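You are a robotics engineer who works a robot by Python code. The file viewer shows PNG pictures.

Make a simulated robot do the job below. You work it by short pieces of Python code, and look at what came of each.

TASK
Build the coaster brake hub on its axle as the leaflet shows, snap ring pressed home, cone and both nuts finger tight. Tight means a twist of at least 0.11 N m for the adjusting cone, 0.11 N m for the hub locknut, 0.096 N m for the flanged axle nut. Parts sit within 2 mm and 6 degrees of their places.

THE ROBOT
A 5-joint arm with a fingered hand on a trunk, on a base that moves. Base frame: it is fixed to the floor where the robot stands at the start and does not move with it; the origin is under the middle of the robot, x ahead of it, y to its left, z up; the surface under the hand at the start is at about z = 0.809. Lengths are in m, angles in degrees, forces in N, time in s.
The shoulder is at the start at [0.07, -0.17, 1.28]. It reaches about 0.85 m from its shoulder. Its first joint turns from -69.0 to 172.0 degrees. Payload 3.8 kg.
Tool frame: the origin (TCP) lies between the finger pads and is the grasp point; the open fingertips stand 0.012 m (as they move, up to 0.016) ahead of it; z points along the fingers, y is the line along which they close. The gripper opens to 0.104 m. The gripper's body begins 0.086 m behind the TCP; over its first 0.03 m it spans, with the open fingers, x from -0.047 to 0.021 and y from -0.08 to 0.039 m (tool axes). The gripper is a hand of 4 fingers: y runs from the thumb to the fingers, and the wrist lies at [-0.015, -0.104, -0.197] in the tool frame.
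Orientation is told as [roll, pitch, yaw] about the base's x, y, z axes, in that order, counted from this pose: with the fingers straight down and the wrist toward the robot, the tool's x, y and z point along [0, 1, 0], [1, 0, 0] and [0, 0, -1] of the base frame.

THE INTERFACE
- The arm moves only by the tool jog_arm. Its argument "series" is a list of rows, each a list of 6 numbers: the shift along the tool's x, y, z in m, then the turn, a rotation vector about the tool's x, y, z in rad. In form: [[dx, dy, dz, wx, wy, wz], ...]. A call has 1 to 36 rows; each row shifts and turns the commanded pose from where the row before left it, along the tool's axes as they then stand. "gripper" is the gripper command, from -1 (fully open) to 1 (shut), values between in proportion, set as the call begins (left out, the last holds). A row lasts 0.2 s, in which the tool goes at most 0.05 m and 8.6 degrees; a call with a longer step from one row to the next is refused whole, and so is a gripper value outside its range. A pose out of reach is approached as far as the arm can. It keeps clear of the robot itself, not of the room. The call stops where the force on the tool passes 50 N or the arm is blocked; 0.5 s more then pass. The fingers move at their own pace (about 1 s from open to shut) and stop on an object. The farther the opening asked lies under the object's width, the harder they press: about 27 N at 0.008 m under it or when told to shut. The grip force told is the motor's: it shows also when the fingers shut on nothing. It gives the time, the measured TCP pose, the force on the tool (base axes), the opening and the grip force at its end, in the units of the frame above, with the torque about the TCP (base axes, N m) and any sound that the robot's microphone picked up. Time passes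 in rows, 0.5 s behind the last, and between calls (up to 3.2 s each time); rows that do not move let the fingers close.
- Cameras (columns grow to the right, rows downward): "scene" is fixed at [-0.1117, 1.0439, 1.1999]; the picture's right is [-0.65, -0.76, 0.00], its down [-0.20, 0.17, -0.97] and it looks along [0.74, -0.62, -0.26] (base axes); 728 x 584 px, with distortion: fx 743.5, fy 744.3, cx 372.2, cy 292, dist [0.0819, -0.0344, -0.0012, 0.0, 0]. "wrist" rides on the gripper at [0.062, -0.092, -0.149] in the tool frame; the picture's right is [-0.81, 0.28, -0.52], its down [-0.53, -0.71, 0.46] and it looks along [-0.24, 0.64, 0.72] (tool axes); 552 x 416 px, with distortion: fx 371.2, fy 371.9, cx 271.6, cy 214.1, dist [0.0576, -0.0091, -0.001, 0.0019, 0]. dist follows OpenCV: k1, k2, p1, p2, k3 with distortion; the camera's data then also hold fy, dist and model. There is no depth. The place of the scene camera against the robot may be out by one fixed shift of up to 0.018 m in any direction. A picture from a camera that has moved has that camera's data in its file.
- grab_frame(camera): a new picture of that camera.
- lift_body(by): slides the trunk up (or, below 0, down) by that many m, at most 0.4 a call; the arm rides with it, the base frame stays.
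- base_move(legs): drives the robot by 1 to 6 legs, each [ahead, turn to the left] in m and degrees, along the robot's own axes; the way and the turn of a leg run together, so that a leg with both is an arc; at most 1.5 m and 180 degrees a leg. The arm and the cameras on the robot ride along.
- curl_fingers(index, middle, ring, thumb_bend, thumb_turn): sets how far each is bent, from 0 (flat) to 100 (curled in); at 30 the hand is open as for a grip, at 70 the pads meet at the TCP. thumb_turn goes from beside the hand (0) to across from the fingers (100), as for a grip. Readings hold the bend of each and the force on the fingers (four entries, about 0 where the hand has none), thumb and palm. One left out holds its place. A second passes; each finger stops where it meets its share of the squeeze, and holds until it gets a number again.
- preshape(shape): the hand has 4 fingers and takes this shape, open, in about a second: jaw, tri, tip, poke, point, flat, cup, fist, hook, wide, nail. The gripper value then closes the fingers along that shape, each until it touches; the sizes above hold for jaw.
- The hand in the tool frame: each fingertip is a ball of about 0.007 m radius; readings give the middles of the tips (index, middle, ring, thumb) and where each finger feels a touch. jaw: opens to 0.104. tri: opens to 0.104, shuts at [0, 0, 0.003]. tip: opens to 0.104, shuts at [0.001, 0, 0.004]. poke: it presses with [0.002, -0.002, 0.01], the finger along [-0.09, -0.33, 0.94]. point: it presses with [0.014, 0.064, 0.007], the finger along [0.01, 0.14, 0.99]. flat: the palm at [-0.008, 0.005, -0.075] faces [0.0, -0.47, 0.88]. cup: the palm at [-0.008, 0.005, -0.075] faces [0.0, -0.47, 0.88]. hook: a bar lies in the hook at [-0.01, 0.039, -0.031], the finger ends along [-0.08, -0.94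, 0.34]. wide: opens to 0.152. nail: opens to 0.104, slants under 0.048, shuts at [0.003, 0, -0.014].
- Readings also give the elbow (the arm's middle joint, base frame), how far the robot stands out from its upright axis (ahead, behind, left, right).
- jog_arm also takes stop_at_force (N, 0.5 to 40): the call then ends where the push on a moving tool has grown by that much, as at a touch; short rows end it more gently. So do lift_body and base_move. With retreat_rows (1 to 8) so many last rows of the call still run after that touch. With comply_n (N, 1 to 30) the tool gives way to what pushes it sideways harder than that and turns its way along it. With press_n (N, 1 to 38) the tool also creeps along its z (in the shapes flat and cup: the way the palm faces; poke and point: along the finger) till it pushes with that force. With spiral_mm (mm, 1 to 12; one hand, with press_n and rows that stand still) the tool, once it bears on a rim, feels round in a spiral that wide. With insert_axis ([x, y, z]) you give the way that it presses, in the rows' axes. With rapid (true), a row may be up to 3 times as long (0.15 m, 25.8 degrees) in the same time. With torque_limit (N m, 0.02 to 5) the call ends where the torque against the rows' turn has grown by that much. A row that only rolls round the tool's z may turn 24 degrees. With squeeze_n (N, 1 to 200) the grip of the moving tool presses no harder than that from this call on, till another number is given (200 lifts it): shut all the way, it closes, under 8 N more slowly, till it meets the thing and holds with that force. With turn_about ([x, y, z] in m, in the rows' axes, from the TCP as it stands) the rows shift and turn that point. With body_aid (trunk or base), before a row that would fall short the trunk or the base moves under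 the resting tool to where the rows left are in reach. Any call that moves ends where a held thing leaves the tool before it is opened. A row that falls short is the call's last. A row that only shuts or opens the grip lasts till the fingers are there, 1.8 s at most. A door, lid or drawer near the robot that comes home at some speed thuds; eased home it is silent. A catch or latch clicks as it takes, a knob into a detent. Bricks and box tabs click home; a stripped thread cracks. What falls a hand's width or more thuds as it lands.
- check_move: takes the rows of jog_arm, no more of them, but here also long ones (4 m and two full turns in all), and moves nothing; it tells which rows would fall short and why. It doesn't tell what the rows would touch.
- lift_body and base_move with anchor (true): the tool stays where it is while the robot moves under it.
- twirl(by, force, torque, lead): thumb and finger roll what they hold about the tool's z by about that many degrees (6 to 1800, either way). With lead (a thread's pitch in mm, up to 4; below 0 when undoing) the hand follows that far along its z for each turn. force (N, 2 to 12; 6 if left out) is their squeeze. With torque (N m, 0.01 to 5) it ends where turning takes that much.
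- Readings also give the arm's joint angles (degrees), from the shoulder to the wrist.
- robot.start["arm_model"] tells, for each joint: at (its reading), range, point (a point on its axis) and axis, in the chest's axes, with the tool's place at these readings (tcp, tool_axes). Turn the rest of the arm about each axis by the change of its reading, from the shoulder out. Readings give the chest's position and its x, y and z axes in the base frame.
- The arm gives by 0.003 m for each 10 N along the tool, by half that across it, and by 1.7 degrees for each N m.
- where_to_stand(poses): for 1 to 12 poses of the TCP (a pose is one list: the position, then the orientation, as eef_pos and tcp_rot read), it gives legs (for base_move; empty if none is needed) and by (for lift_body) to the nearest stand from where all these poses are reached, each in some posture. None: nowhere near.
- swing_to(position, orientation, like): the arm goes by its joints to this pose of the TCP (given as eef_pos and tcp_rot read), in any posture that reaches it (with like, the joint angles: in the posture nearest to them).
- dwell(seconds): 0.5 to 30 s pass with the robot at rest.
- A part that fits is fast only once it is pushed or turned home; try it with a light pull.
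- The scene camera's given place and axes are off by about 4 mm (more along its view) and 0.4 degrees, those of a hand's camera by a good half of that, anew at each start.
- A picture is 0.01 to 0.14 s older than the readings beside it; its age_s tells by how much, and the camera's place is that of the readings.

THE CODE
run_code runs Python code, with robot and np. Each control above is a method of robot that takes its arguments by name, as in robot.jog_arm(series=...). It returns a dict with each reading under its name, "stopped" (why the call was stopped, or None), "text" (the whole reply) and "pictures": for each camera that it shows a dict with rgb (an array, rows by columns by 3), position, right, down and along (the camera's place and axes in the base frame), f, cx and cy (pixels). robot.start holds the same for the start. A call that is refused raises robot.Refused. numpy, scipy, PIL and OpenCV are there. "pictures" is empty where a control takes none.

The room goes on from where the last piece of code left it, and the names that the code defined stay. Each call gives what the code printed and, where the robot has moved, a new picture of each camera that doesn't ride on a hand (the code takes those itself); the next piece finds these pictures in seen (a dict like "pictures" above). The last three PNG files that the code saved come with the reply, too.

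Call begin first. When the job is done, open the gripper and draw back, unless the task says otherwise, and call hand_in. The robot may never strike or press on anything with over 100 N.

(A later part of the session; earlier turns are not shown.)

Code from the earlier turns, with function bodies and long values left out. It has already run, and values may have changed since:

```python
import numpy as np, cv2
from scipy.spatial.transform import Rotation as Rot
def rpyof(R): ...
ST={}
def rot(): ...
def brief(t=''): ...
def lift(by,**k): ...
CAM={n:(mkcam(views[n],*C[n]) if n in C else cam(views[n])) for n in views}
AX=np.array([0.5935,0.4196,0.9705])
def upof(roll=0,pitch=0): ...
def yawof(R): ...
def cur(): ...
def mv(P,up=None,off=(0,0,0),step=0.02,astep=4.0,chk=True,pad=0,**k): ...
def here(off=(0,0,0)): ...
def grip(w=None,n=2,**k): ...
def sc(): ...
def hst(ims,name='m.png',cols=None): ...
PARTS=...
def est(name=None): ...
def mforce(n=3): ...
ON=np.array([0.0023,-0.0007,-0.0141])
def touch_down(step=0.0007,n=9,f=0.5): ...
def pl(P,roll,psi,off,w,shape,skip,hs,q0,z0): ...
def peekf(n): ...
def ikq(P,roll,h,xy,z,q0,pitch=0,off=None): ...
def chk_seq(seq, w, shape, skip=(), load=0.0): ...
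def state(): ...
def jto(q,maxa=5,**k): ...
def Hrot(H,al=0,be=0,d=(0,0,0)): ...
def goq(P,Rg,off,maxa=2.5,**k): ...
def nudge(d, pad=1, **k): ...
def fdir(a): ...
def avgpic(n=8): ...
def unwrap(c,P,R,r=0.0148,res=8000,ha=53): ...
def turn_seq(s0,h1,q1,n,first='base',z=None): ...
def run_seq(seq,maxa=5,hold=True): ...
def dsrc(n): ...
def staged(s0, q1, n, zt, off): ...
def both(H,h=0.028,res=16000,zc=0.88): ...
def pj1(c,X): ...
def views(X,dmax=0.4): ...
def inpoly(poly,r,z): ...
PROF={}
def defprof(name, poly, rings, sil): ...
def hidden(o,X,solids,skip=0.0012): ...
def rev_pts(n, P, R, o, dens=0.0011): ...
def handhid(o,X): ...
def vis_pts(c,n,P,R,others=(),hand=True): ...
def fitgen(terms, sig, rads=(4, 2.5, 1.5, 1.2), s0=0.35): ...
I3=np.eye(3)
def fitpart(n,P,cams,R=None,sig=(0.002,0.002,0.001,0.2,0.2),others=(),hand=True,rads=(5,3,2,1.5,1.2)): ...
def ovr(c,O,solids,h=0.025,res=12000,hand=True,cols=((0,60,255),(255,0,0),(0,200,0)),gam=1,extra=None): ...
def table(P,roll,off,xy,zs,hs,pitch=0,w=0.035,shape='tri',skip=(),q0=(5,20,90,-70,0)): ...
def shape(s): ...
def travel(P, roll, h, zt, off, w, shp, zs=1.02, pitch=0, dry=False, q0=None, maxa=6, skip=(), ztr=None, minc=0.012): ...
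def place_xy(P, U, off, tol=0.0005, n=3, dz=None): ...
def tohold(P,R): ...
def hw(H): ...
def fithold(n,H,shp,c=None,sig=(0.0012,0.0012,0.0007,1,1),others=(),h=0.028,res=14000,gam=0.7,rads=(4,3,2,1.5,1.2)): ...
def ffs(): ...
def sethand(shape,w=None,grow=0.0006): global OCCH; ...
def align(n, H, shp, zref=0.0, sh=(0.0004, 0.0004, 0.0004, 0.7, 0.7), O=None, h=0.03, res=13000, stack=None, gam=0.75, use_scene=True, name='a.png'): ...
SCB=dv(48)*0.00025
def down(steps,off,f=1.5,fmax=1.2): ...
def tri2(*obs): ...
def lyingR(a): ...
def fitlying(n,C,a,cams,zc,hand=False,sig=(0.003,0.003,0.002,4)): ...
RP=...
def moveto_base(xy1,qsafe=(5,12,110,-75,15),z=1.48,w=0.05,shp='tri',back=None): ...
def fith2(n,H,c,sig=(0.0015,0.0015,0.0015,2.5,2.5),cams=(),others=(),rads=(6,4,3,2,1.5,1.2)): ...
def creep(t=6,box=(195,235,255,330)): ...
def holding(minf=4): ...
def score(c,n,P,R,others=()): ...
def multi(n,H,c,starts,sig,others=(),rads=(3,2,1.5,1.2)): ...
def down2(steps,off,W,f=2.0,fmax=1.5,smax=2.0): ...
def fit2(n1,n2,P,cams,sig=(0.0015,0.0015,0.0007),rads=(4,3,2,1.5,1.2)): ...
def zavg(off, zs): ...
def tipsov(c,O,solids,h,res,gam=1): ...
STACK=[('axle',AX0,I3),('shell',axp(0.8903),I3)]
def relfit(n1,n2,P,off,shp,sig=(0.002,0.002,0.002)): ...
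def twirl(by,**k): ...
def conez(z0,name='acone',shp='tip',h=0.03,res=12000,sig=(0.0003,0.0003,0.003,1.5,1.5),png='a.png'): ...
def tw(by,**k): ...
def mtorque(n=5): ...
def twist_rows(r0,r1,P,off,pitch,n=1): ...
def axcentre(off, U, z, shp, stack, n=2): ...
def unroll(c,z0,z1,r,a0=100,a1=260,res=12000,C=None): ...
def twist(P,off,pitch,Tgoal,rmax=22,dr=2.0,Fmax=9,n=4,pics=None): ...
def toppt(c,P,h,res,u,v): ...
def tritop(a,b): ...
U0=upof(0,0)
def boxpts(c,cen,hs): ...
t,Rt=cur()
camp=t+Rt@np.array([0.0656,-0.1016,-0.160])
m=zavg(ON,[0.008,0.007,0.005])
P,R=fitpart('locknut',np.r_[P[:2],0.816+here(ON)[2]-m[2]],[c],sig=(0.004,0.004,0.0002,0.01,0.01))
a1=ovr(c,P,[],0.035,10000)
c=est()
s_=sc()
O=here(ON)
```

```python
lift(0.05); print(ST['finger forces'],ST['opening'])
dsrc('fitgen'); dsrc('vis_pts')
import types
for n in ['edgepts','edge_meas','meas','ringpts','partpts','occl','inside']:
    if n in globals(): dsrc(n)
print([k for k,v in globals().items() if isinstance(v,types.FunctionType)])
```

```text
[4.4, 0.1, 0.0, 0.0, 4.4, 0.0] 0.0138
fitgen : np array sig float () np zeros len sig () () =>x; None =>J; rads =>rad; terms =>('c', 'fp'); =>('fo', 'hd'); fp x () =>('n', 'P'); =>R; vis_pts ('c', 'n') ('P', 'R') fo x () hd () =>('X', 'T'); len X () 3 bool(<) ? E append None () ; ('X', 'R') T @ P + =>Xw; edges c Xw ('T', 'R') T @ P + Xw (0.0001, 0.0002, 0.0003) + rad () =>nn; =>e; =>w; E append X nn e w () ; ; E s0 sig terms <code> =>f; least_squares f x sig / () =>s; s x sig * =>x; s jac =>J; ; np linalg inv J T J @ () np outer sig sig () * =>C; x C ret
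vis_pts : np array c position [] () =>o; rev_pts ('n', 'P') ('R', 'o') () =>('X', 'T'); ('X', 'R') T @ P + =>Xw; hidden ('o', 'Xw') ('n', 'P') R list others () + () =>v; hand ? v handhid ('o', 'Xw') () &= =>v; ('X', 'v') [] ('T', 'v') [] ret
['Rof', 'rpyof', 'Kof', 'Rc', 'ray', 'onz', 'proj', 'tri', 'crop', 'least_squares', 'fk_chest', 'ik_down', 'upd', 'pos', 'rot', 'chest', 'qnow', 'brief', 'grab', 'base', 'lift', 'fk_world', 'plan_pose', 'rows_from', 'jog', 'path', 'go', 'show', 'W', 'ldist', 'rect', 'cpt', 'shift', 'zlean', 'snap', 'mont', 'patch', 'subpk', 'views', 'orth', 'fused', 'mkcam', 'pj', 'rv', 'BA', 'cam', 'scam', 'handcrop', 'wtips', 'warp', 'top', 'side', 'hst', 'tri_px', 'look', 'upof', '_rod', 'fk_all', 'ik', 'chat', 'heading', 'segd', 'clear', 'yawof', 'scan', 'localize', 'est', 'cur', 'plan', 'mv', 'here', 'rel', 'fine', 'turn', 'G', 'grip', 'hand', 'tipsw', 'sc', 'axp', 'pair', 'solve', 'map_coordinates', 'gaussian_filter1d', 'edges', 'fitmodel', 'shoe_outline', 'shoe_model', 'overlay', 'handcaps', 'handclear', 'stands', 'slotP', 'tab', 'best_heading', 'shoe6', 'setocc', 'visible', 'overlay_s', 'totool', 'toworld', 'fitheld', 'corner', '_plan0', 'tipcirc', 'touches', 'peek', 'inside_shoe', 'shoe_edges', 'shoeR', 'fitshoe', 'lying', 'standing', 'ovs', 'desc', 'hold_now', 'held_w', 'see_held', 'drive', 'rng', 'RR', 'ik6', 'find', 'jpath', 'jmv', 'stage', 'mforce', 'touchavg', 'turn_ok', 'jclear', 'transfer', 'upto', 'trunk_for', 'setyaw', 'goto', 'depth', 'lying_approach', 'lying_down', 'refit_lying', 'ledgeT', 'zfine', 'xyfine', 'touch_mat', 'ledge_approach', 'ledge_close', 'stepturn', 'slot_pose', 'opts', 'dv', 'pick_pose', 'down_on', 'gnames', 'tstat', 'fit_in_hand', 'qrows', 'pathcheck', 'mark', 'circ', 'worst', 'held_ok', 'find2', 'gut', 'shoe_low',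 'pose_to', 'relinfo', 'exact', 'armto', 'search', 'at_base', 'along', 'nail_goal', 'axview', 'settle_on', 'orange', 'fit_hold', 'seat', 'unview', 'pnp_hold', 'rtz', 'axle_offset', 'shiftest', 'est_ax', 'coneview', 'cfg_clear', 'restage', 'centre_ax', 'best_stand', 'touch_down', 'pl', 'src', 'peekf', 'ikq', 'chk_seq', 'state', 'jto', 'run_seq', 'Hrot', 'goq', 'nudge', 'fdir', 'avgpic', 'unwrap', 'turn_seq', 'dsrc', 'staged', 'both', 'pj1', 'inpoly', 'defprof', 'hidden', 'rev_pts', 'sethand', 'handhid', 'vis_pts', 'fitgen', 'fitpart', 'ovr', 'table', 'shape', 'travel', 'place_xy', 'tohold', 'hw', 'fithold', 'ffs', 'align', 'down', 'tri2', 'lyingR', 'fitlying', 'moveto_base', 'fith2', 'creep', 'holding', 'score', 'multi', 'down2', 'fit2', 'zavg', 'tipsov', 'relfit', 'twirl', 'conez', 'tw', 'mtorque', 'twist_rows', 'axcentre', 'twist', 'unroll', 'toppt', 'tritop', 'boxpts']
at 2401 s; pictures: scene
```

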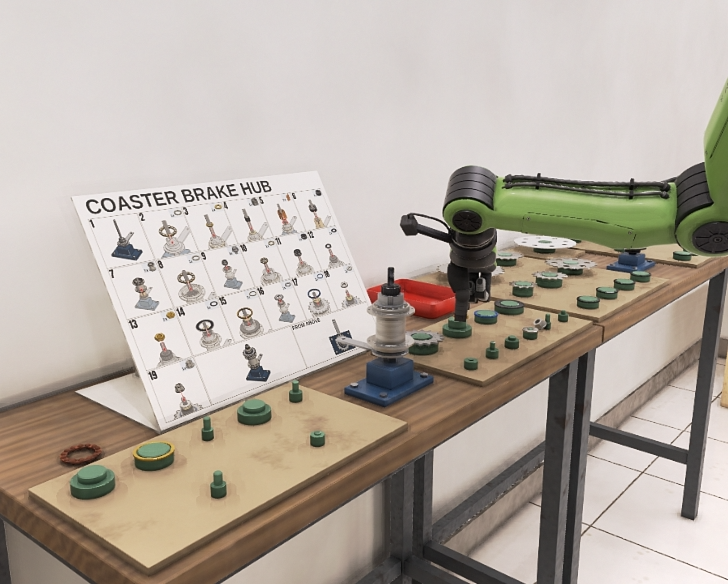

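```python
if '_rev0' not in globals(): _rev0=rev_pts
X,T=_rev0('locknut',np.zeros(3),I3,np.array([0.1,0,0.1])); print(X[:2],T[:2])
def rev_pts(n,P,R,o):
    X,T=_rev0(n,P,R,o)
    if 'extra' in PROF[n]:
        X2,T2=PROF[n]['extra']; X=np.vstack([X,X2]); T=np.vstack([T,T2])
    return X,T
def segpts(segs,step=0.0012):
    X=[];T=[]
    for a,b in segs:
        a=np.array(a,float);b=np.array(b,float); L=np.linalg.norm(b-a); k=max(2,int(L/step)); d=(b-a)/L
        for s in (np.arange(k)+0.5)/k*0.86+0.07:
            X.append(a+(b-a)*s); T.append(a+(b-a)*s+d*0.0003)
    return np.array(X),np.array(T)
def hexsegs(af,z0,z1):
    rc=af/2/np.cos(np.pi/6); C=[np.array([rc*np.cos(np.radians(30+60*k)),rc*np.sin(np.radians(30+60*k))]) for k in range(7)]
    S_=[]
    for k in range(6):
        S_+=[(np.r_[C[k],z1],np.r_[C[k+1],z1]),(np.r_[C[k],z0],np.r_[C[k+1],z0]),(np.r_[C[k],z0],np.r_[C[k],z1])]
    return S_
def defnut(th,af=19.0,rh=4.8):
    defprof('locknut',[[rh,-th],[af/2-0.15,-th],[af/2-0.15,0],[rh,0]],[[rh,0],[rh,-th]],[])
    PROF['locknut']['extra']=segpts(hexsegs(af*1e-3,-th*1e-3,0))
def Rz(a): return Rot.from_rotvec([0,0,np.radians(a)]).as_matrix()
def fit6(n,P,R,cams,sig,others=(),hand=True,rads=(3,2,1.5,1.2),quiet=False):
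    sg=np.r_[sig[:3],np.radians(sig[3:])]
    fp=lambda x:(n,P+x[:3],Rot.from_rotvec(x[3:6]).as_matrix()@R)
    x,C=fitgen([(c,fp,lambda x:list(others),hand) for c in cams],sg,rads)
    _,P2,R2=fp(x)
    if not quiet: print(n,np.round(P2,4),'d',np.round(x[:3]*1e3,1),'rot',np.round(np.degrees(x[3:]),1),'sd',np.round(np.sqrt(np.diag(C))[:3]*1e3,2),np.round(np.degrees(np.sqrt(np.diag(C))[3:]),1))
    return P2,R2
ims=[]
for th in (5.0,6.0,7.0):
    defnut(th)
    P,R=fit6('locknut',np.array([0.6105,0.2642,0.8156]),Rz(4.5),[CAM['n2']],(0.002,0.002,0.002,0.01,0.01,5),hand=False)
    ims.append(ovr(CAM['n2'],P,[('locknut',P,R)],0.018,16000,gam=0.7))
hst(ims,'a.png')
```

```text
[[0.0048 0.     0.    ]
 [0.0047 0.0011 0.    ]] [[0.0048 0.0001 0.    ]
 [0.0046 0.0012 0.    ]]
locknut [0.6102 0.2646 0.8167] d [-0.3  0.4  1.1] rot [-0.   0.  -0.3] sd [0.09 0.51 0.77] [0.  0.  0.8]
locknut [0.6102 0.2645 0.8167] d [-0.3  0.3  1.1] rot [-0.  -0.  -0.4] sd [0.09 0.5  0.76] [0.  0.  0.8]
locknut [0.6103 0.2642 0.8162] d [-0.2  0.   0.6] rot [-0.  -0.  -0.1] sd [0.09 0.52 0.78] [0.  0.  0.8]
at 2401 s; pictures: a.png
```

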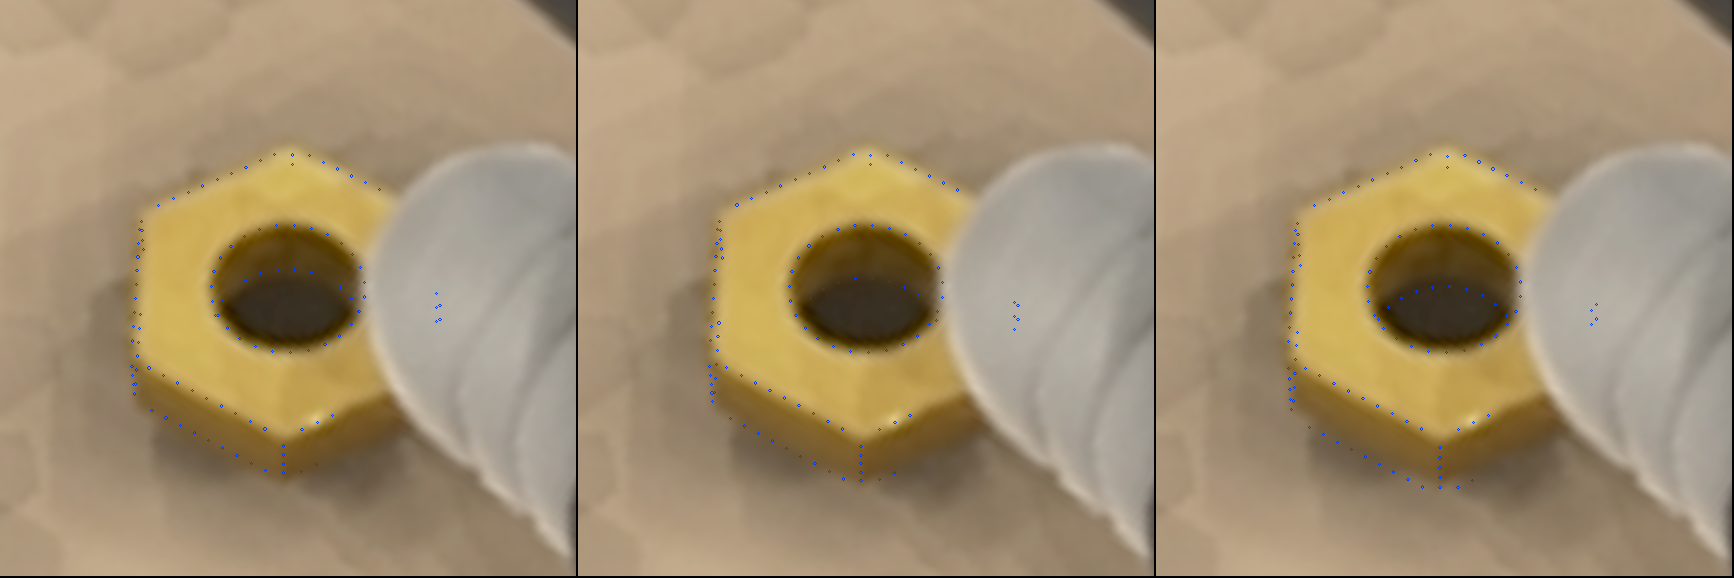

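```python
defnut(5.7)
c=est(); sethand('nail'); t,Rt=cur()
best=[]
ims=[]
for r0 in (0,10,-10):
    P0=t+Rt@np.array([0.003,-0.0005,-0.0125]); R0_=Rot.from_rotvec(Rt[:,1]*np.radians(r0)).as_matrix()@Rz(yawof(Rt)-2)
    P,R=fit6('locknut',P0,R0_,[c],(0.0015,0.0007,0.001,8,8,4))
    H=tohold(P,R); print(np.round(H[0]*1e3,1),np.round(H[1][:,2],3)); best.append(H)
    ims.append(ovr(c,P,[('locknut',P,R)],0.018,16000,gam=0.7))
hst(ims,'a.png')
```

```text
locknut [0.611  0.2645 0.8718] d [ 0.1  0.4 -0.8] rot [-4.8 -1.3  2.2] sd [0.11 0.43 0.56] [0.9 1.2 0.6]
[  3.4  -0.8 -11.7] [ 0.029 -0.08  -0.996]
locknut [0.611  0.2645 0.8718] d [ 0.1  0.5 -0.7] rot [-11.    6.3   1.7] sd [0.11 0.43 0.56] [0.9 1.2 0.6]
[  3.4  -0.8 -11.8] [ 0.026 -0.082 -0.996]
locknut [0.611  0.2645 0.8718] d [ 0.1  0.4 -0.8] rot [ 1.4 -9.   2.8] sd [0.11 0.43 0.56] [0.9 1.2 0.7]
[  3.4  -0.8 -11.7] [ 0.03  -0.079 -0.996]
at 2401 s; pictures: a.png
```

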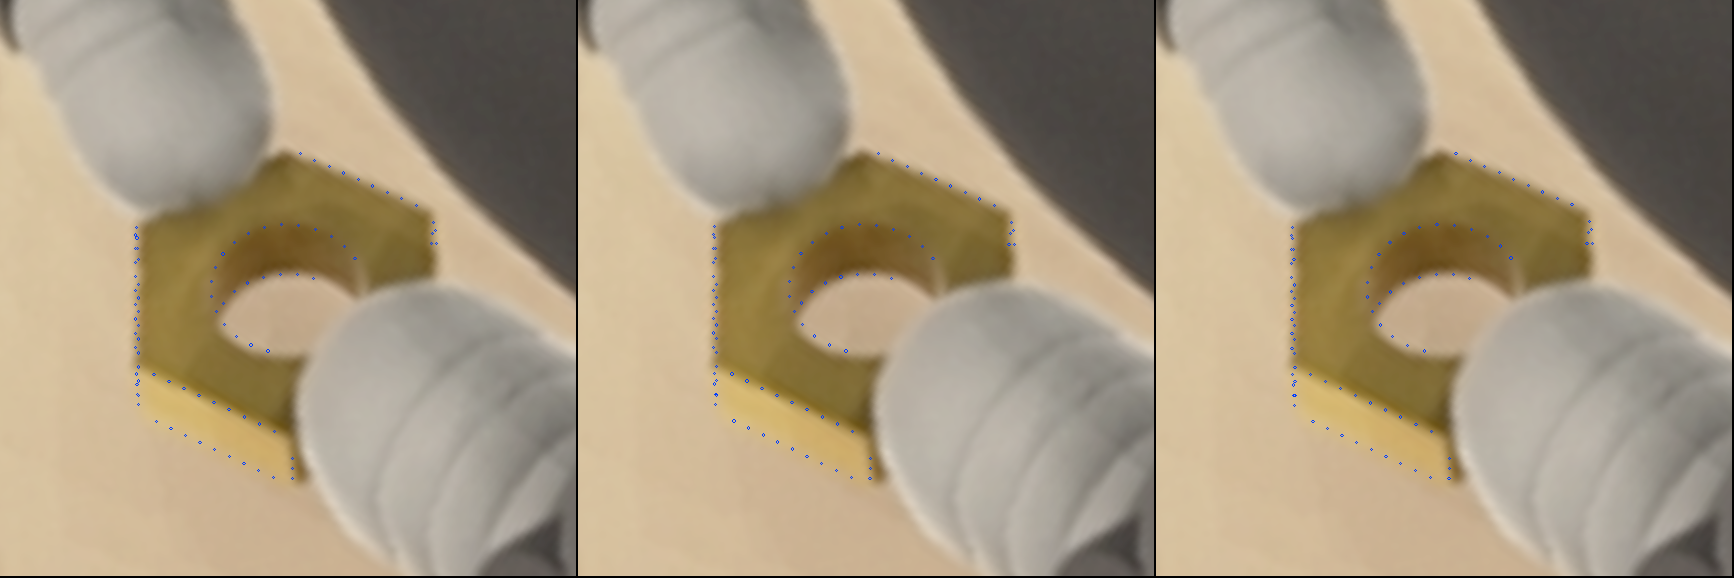

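```python
HN=best[0]; del PARTS['locknut']
ONb=HN[0]+HN[1][:,2]*(-0.0057)
UN=upof(2.0,4.0)
lift(0.045)
Pa=np.r_[AX[:2],0.981]
travel(Pa,2.0,12,1.44,ONb,0.016,'nail',zs=1.0,pitch=4.0)
c=place_xy(Pa,UN,ONb); print(c['n'],here(ONb))
e=align('locknut',HN,'nail',-0.0057,h=0.03,res=12000)
print(ST['finger forces'])
```

```text
travel (0.0262, (26.2, 'index0', 'axle'), (0.117, 'wrist-axle'), [0.59, 0.402, 0.988]) 0.955 psi 13.4 q [18.0, -2.0, 88.0, -73.0, -1.0] end (0.0135, (13.5, 'index0', 'axle'), (0.1, 'wrist-axle'))
 t 2414.7 p [0.5927, 0.417, 0.976] rpy [2.1, 3.9, 13.3] F [0.4, -0.7, -0.9] T [0.0, 0.02, 0.01] op 0.0134 g 4.5 q [18.2, -2.5, 88.2, -73.2, -0.6] base [0.0049, 0.4232, 12.0] cz 1.4413
47 [0.5934 0.4196 0.9811]
n 47 off [-0.44  0.14] z 0.9806 dhold [-0.5  0.4 -0.3] cam [ 0.1 -0.2 -0.2] axis [-0.5  0.3]
[4.5, 0.0, 0.1, 0.0, 4.8, 0.0]
at 2415 s; pictures: scene, a.png
```

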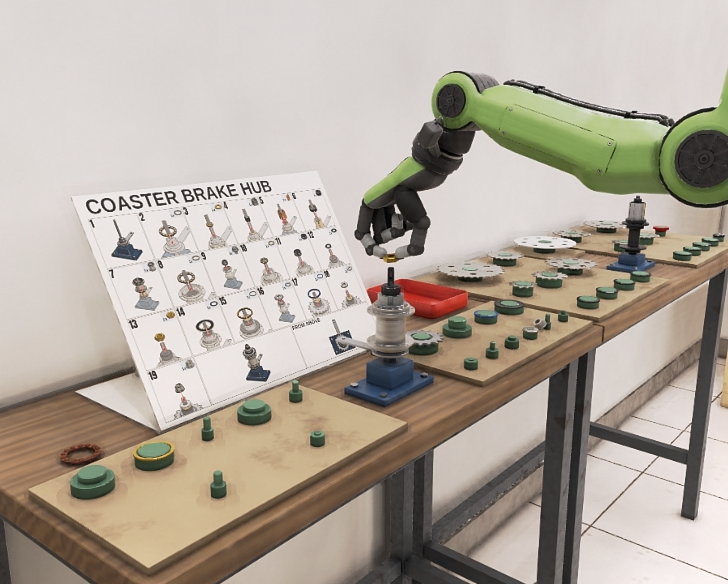

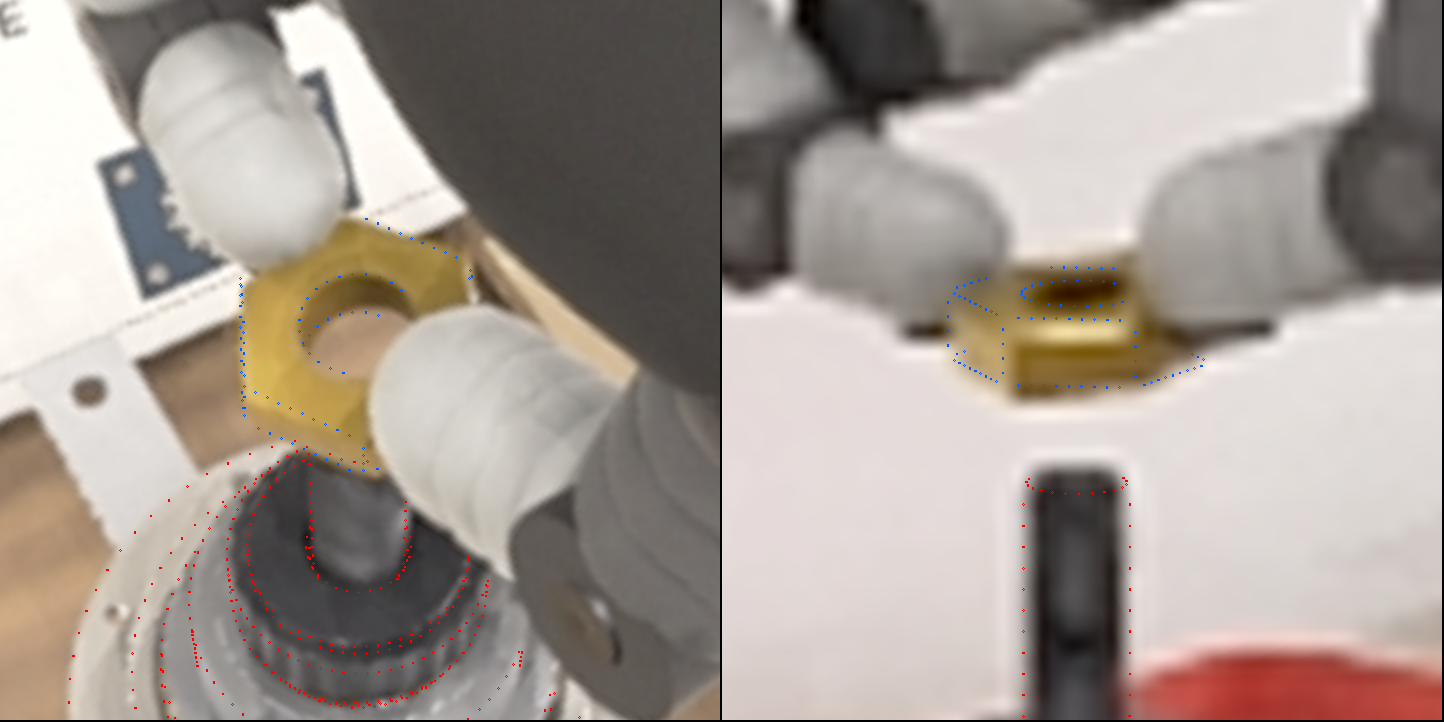

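```python
def refit_hold(n,H,shp,sig=(0.001,0.001,0.001,8,8,4),png='a.png',h=0.022,res=16000,scene=True):
    c=est(); s_=sc(); sethand(shp); P0,R0_=hw(H)
    sg=np.r_[sig[:3],np.radians(sig[3:]),0.0005,0.0005,0.0005]
    fp=lambda x:(n,P0+x[:3],Rot.from_rotvec(x[3:6]).as_matrix()@R0_)
    fs=lambda x:(n,P0+x[:3]+SCB+x[6:9],Rot.from_rotvec(x[3:6]).as_matrix()@R0_)
    terms=[(c,fp,lambda x:list(STACK),True)]
    if scene: terms.append((s_,fs,lambda x:list(STACK),True))
    x,C=fitgen(terms,sg,(3,2,1.5,1.2))
    _,P,R=fp(x); H2=tohold(P,R)
    print('hold',np.round(H2[0]*1e3,1),np.round(H2[1][:,2],3),'world tilt',np.round(np.degrees(R[:2,2]),1),'P',np.round(P,4),'scb',np.round(x[6:]*1e3,1))
    hst([ovr(c,P,[fp(x)],h,res,gam=0.8),ovr(s_,P,[fs(x)],h,res,gam=0.8)],png)
    return H2
Ht=(HN[0],Rot.from_rotvec([0,np.radians(-7),0]).as_matrix()@HN[1]); print(Ht[1][:,2])
HN2=refit_hold('locknut',Ht,'nail',scene=False,png='b.png')
HN2=refit_hold('locknut',HN2,'nail')
```

```text
[ 0.1498 -0.0796 -0.9855]
hold [  4.1  -1.3 -11.5] [ 0.176 -0.069 -0.982] world tilt [-1.7  8. ] P [0.5926 0.4202 0.9866] scb [0. 0. 0.]
hold [  4.1  -1.2 -11.3] [ 0.198 -0.065 -0.978] world tilt [-1.8  9.2] P [0.5927 0.4202 0.9864] scb [-0.1 -0.1 -0.2]
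at 2415 s; pictures: b.png, a.png
```

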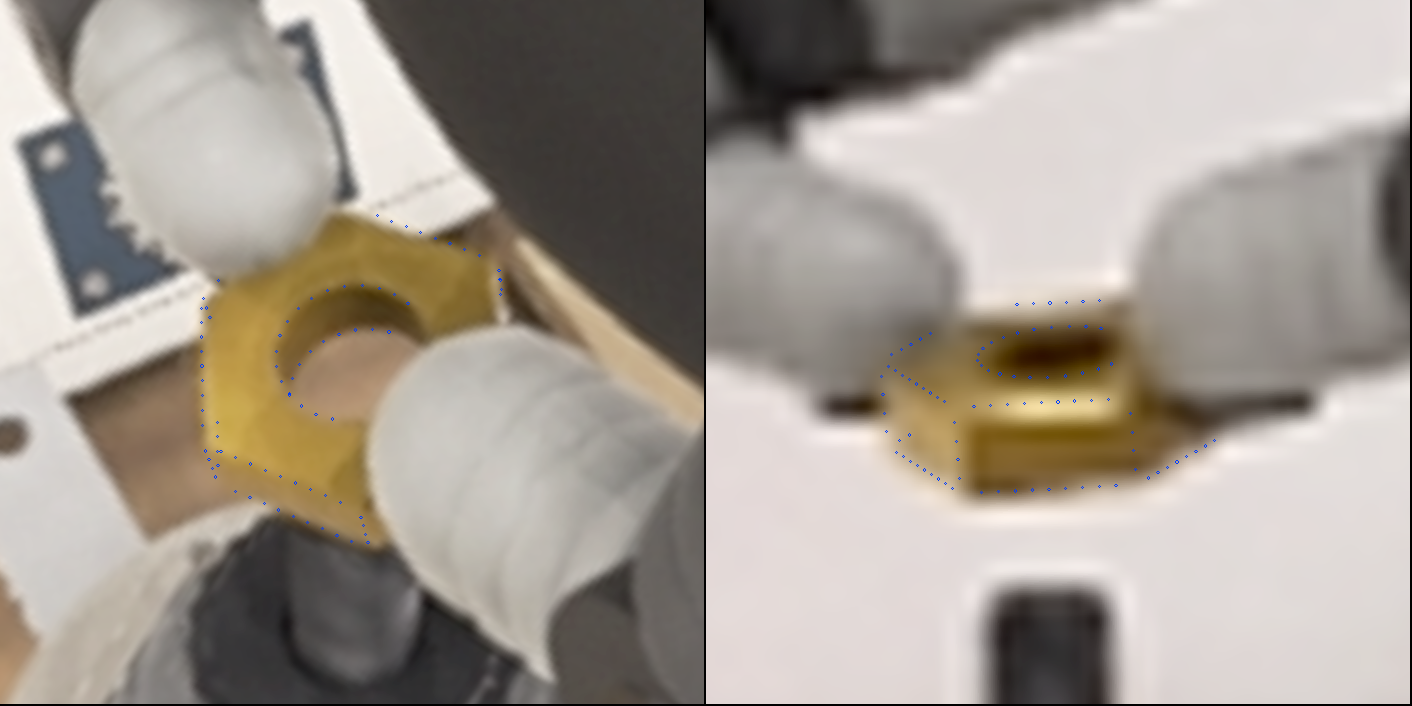

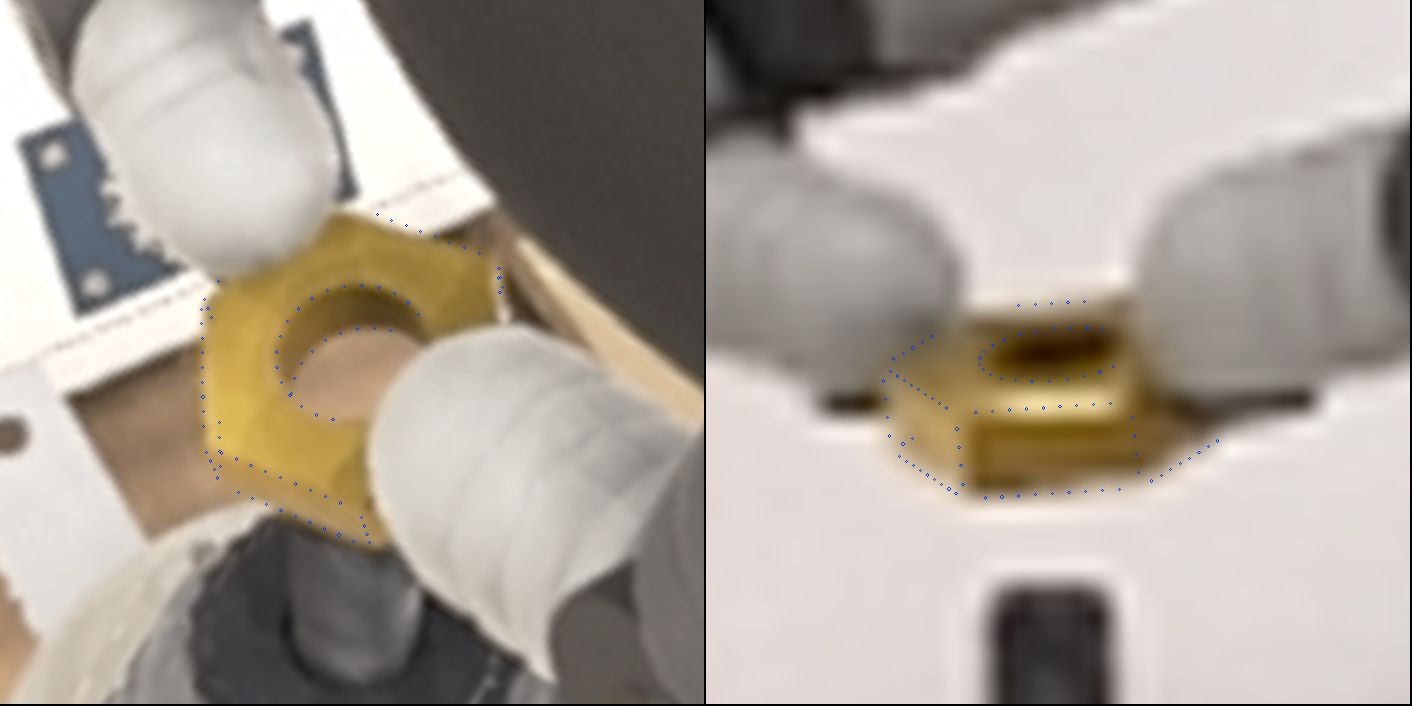

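```python
HN=HN2
def level_over(n,H,shp,zref,z,extra_roll=0,sig=(0.0005,0.0005,0.0005,4,3,3)):
    off=H[0]+H[1][:,2]*zref; a=H[1][:,2]
    U=upof(np.degrees(np.arcsin(a[0]))+extra_roll,-np.degrees(np.arcsin(a[1])))
    est(); mv(np.r_[AX[:2],z],U,off,1)
    place_xy(np.r_[AX[:2],z],U,off)
    H=refit_hold(n,H,shp,sig=sig)
    off=H[0]+H[1][:,2]*zref
    print('bore centre off axle mm',np.round((here(off)[:2]-AX[:2])*1e3,2),'z',round(here(off)[2],4))
    return H,off,U
HN,ONb,UN=level_over('locknut',HN,'nail',-0.0057,0.977,1.0)
print(ST['finger forces'])
```

```text
hold [  4.6  -1.3 -10.9] [ 0.226 -0.073 -0.971] world tilt [-0.3  0.7] P [0.5936 0.4203 0.9824] scb [-0.1 -0.1 -0.1]
bore centre off axle mm [0.17 0.66] z 0.9767
[3.8, 0.1, 0.0, 0.0, 4.0, 0.0]
at 2419 s; pictures: scene, a.png
```

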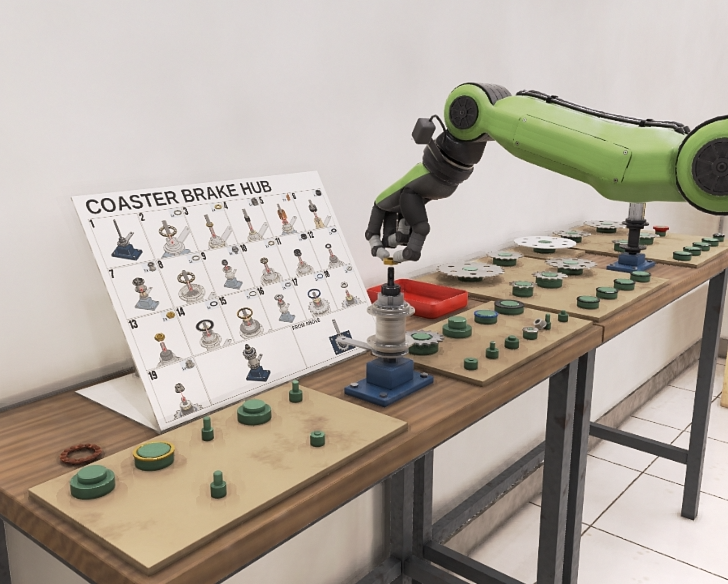

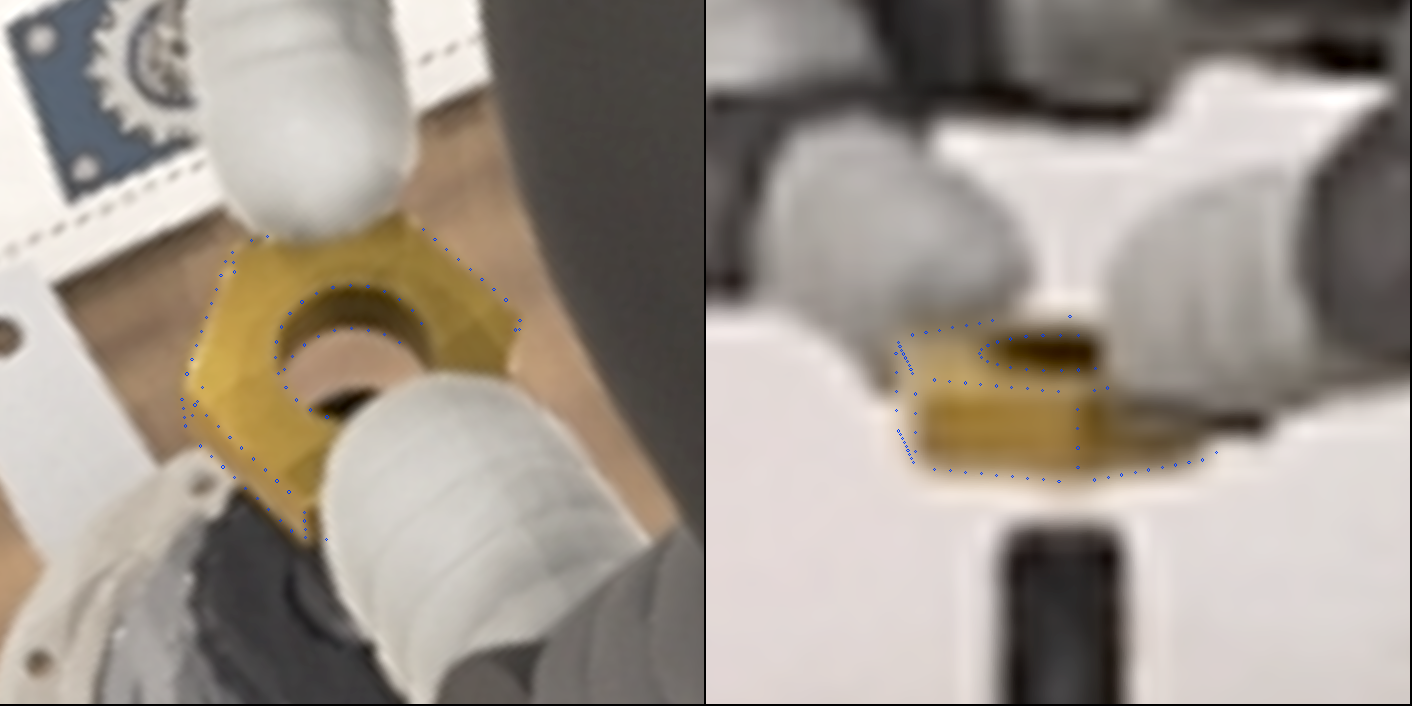

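```python
nudge([-0.0001,-0.0007,0])
WN=np.array([0,0,-0.1])
down2([0.005,0.002,0.002,0.003,0.004],ONb,WN,f=2.0,fmax=1.2)
HN=refit_hold('locknut',HN,'nail',sig=(0.0005,0.0005,0.0005,4,3,3))
print(ST['finger forces'])
```

```text
[0.5929 0.4181 0.971 ] [-0.35 -0.08 -0.04] [3.8, 0.1, 0.0, 0.1, 4.0, 0.1] 
[0.5931 0.418  0.9694] [-0.2   0.36  0.66] [4.1, 0.0, 0.0, 0.0, 4.6, 0.0] 
[0.5931 0.4189 0.9673] [0.4  1.9  0.21] [5.0, 0.1, 0.1, 0.0, 4.5, 0.0] 
[0.5929 0.4184 0.966 ] [-0.35  1.38  1.8 ] [5.5, 0.0, 0.1, 0.0, 5.4, 0.0] 
hold [  4.5  -1.5 -10.7] [-0.016 -0.042 -0.999] world tilt [  0.6 -13.1] P [0.5933 0.4187 0.9711] scb [ 0.   0.1 -0. ]
[5.5, 0.0, 0.1, 0.0, 5.4, 0.0]
at 2425 s; pictures: scene, a.png
```

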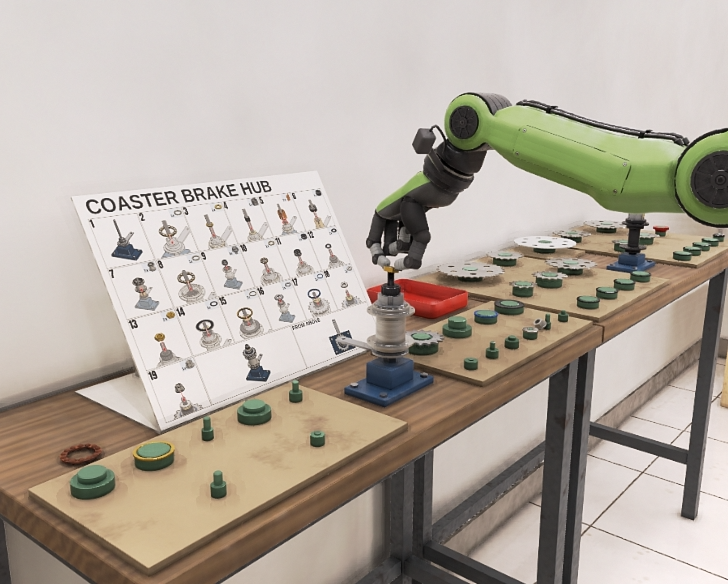

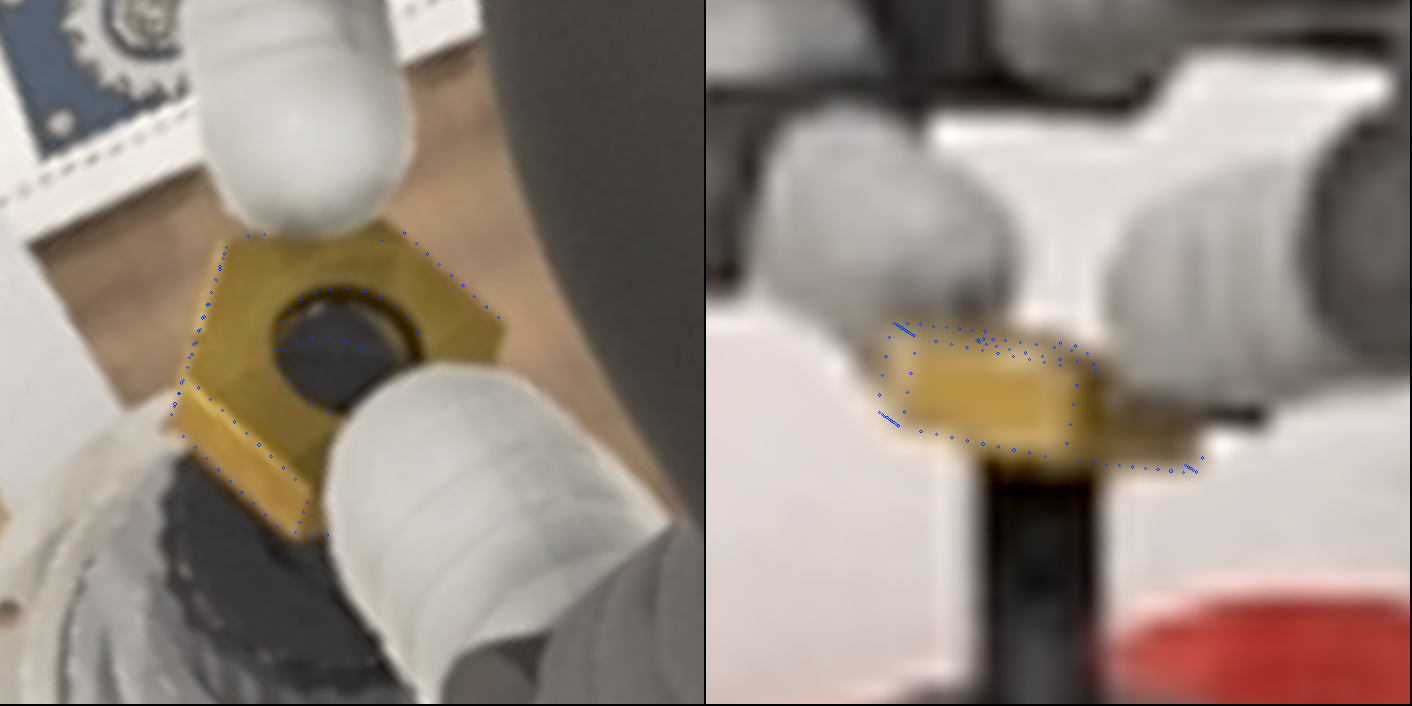

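```python
nudge([-0.0001,0.0008,0.0009]); print(mforce(),ST['finger forces'])
HN=refit_hold('locknut',HN,'nail',sig=(0.0005,0.0005,0.0005,7,3,3))
print(ST.get('touch'))
```

```text
[ 1.31 -0.07  0.41] [5.3, 0.0, 0.0, 0.0, 3.9, 0.0]
hold [  4.9  -1.2 -10.4] [ 0.065 -0.051 -0.997] world tilt [ 0.4 -8.6] P [0.5931 0.4195 0.9707] scb [-0.2 -0.1 -0.5]
[[0.0003, 0.0092, -0.0079], None, None, [-0.0014, -0.0097, -0.0077]]
at 2427 s; pictures: scene, a.png
```

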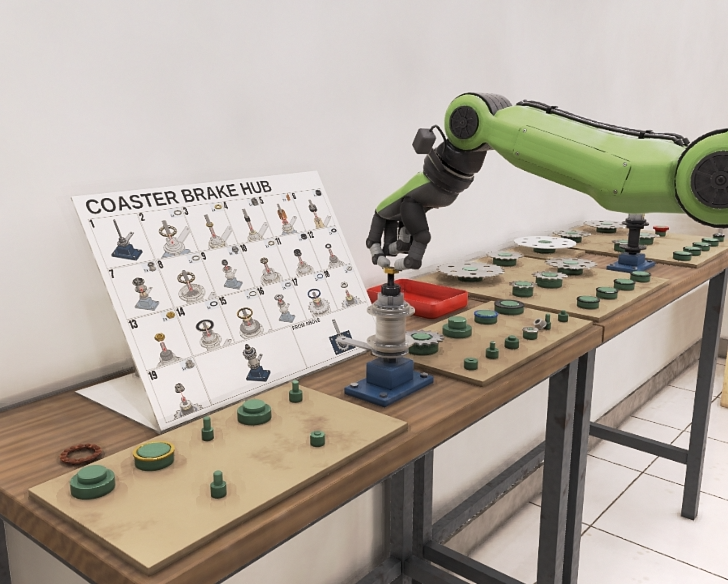

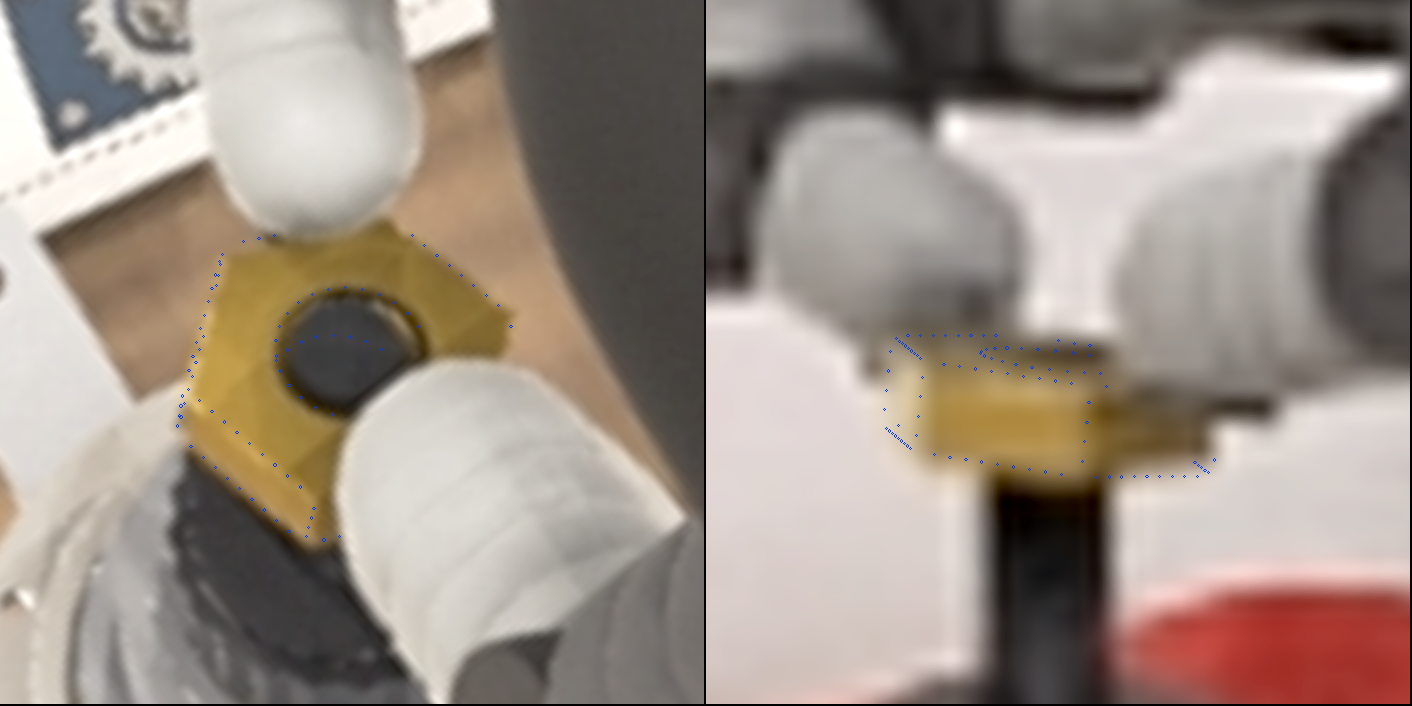

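```python
nudge([0.0004,0.0001,0.0002]); print(mforce(),ST['finger forces'])
ONb=HN[0]+HN[1][:,2]*(-0.0057)
down2([0.002,0.002,0.002,0.003,0.003,0.002,0.002,0.002],ONb,WN,f=2.0,fmax=1.2)
HN=refit_hold('locknut',HN,'nail',sig=(0.0005,0.0005,0.0005,7,3,3))
print(ST.get('touch'))
```

```text
[ 0.04  0.13 -0.01] [4.7, 0.0, 0.0, 0.0, 4.6, 0.0]
[0.5928 0.4207 0.9633] [-0.23  0.13 -0.09] [4.5, 0.0, 0.0, 0.0, 4.7, 0.0] 
[0.5937 0.421  0.962 ] [-0.13  0.07  0.28] [4.7, 0.0, 0.0, 0.0, 4.9, 0.0] 
[0.5936 0.4201 0.9602] [-0.17 -0.3   0.  ] [4.3, 0.0, 0.0, 0.0, 4.7, 0.0] 
[0.5947 0.4201 0.957 ] [0.04 0.2  0.25] [4.8, 0.1, 0.0, 0.0, 5.0, 0.1] 
[0.5946 0.421  0.9546] [ 0.26 -0.45 -0.46] [4.9, 0.0, 0.0, 0.0, 4.7, 0.1] 
STOPPED: the force on the tool changed by as much as was asked; the commanded pose is now the measured one
[0.5946 0.421  0.9546] [-0.04  0.14  0.38] [5.3, 0.0, 0.0, 0.0, 5.2, 0.0] the force on the tool changed by as much as was asked; the commanded pose is now the measured one
hold [ 4.7 -1.8 -9.3] [ 0.181 -0.041 -0.983] world tilt [ 1.4 -1.9] P [0.5931 0.4198 0.9579] scb [-0.   0.2 -0.5]
[[-0.0013, 0.0085, -0.0079], None, None, [-0.0008, -0.0111, -0.0072]]
at 2437 s; pictures: scene, a.png
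```

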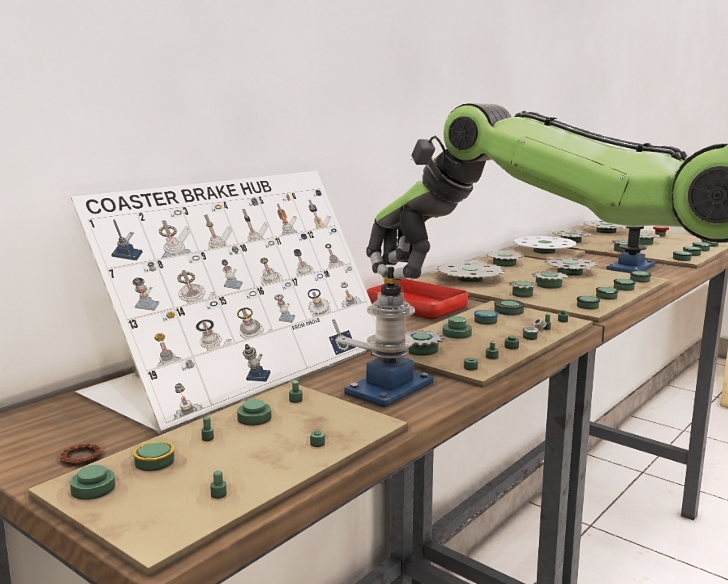

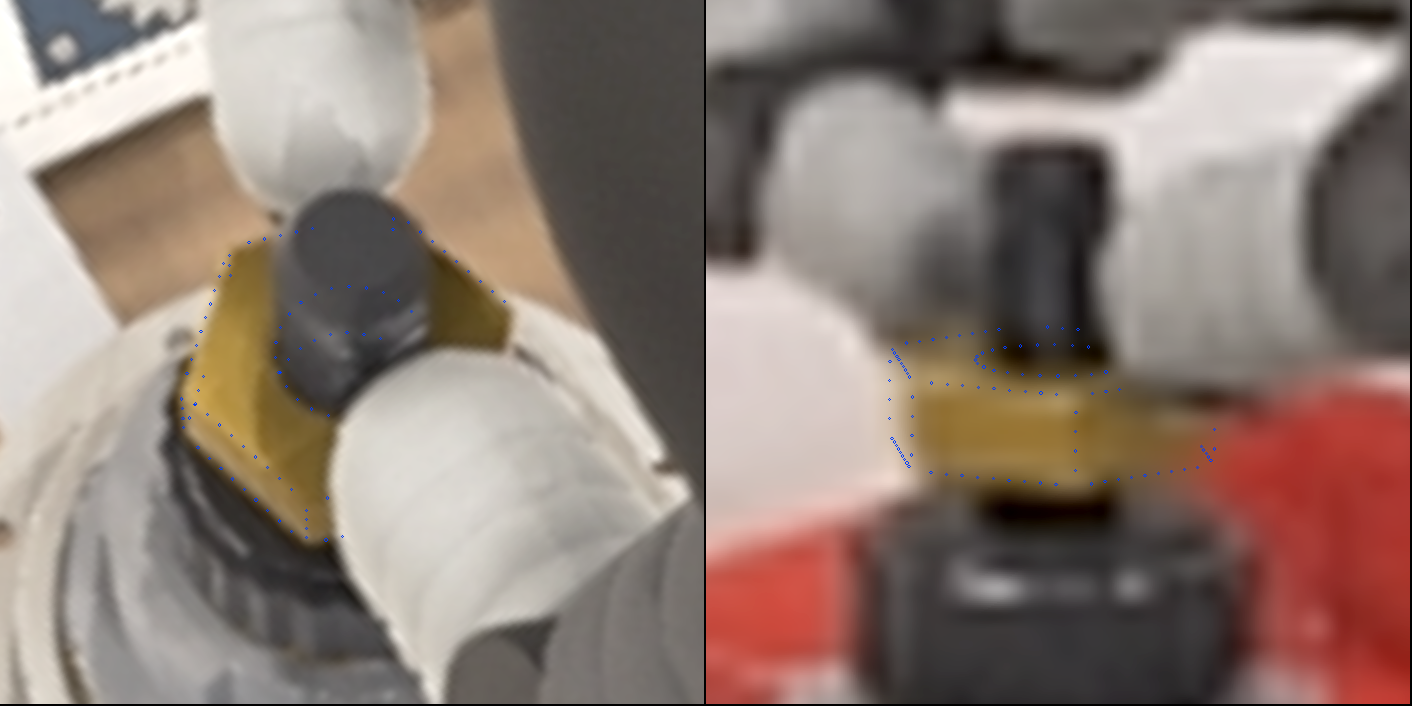

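```python
down2([0.0008,0.0008,0.0008],ONb,WN,f=2.0,fmax=0.8)
grip(None,n=3,squeeze_n=1.5)
grip(0.03,n=4); print(ST['finger forces'],mforce())
lift(0.03,stop_at_force=3)
def nutz(z0,yaw0,shp,n='locknut',png='a.png',h=0.028,res=13000,sig=(0.0003,0.0003,0.002,2,2,15)):
    c=est(); s_=sc(); sethand(shp)
    P,R=fit6(n,np.r_[AX[:2],z0],Rz(yaw0),[c],sig,others=STACK)
    yw=np.degrees(np.arctan2(R[1,0],R[0,0])); print('yaw',round(yw,1),'mod60',round(yw%60,1))
    O=np.r_[AX[:2],P[2]-0.003]
    hst([ovr(c,O,[(n,P,R)]+STACK,h,res,gam=0.7),ovr(s_,O,[(n,P+SCB,R)]+[(a,b+SCB,d) for a,b,d in STACK],h,res,gam=0.7)],png)
    return P,R,yw
Rn=hw(HN)[1]; y0=np.degrees(np.arctan2(Rn[1,0],Rn[0,0]))
P,R,yw=nutz(0.957,y0,'nail')
```

```text
[0.5936 0.4195 0.9537] [0.04 0.4  2.15] [4.8, 0.0, 0.0, 0.0, 4.7, 0.0] 
[0.1, 0.0, 0.0, 0.0, 0.1, 0.0] [ 0.29 -0.06 -0.04]
locknut [0.5936 0.4197 0.9567] d [ 0.1  0.1 -0.3] rot [ 0.8 -0.8  0.5] sd [0.26 0.1  0.65] [1.2 1.3 1. ]
yaw -3.1 mod60 56.9
at 2444 s; pictures: scene, a.png
```

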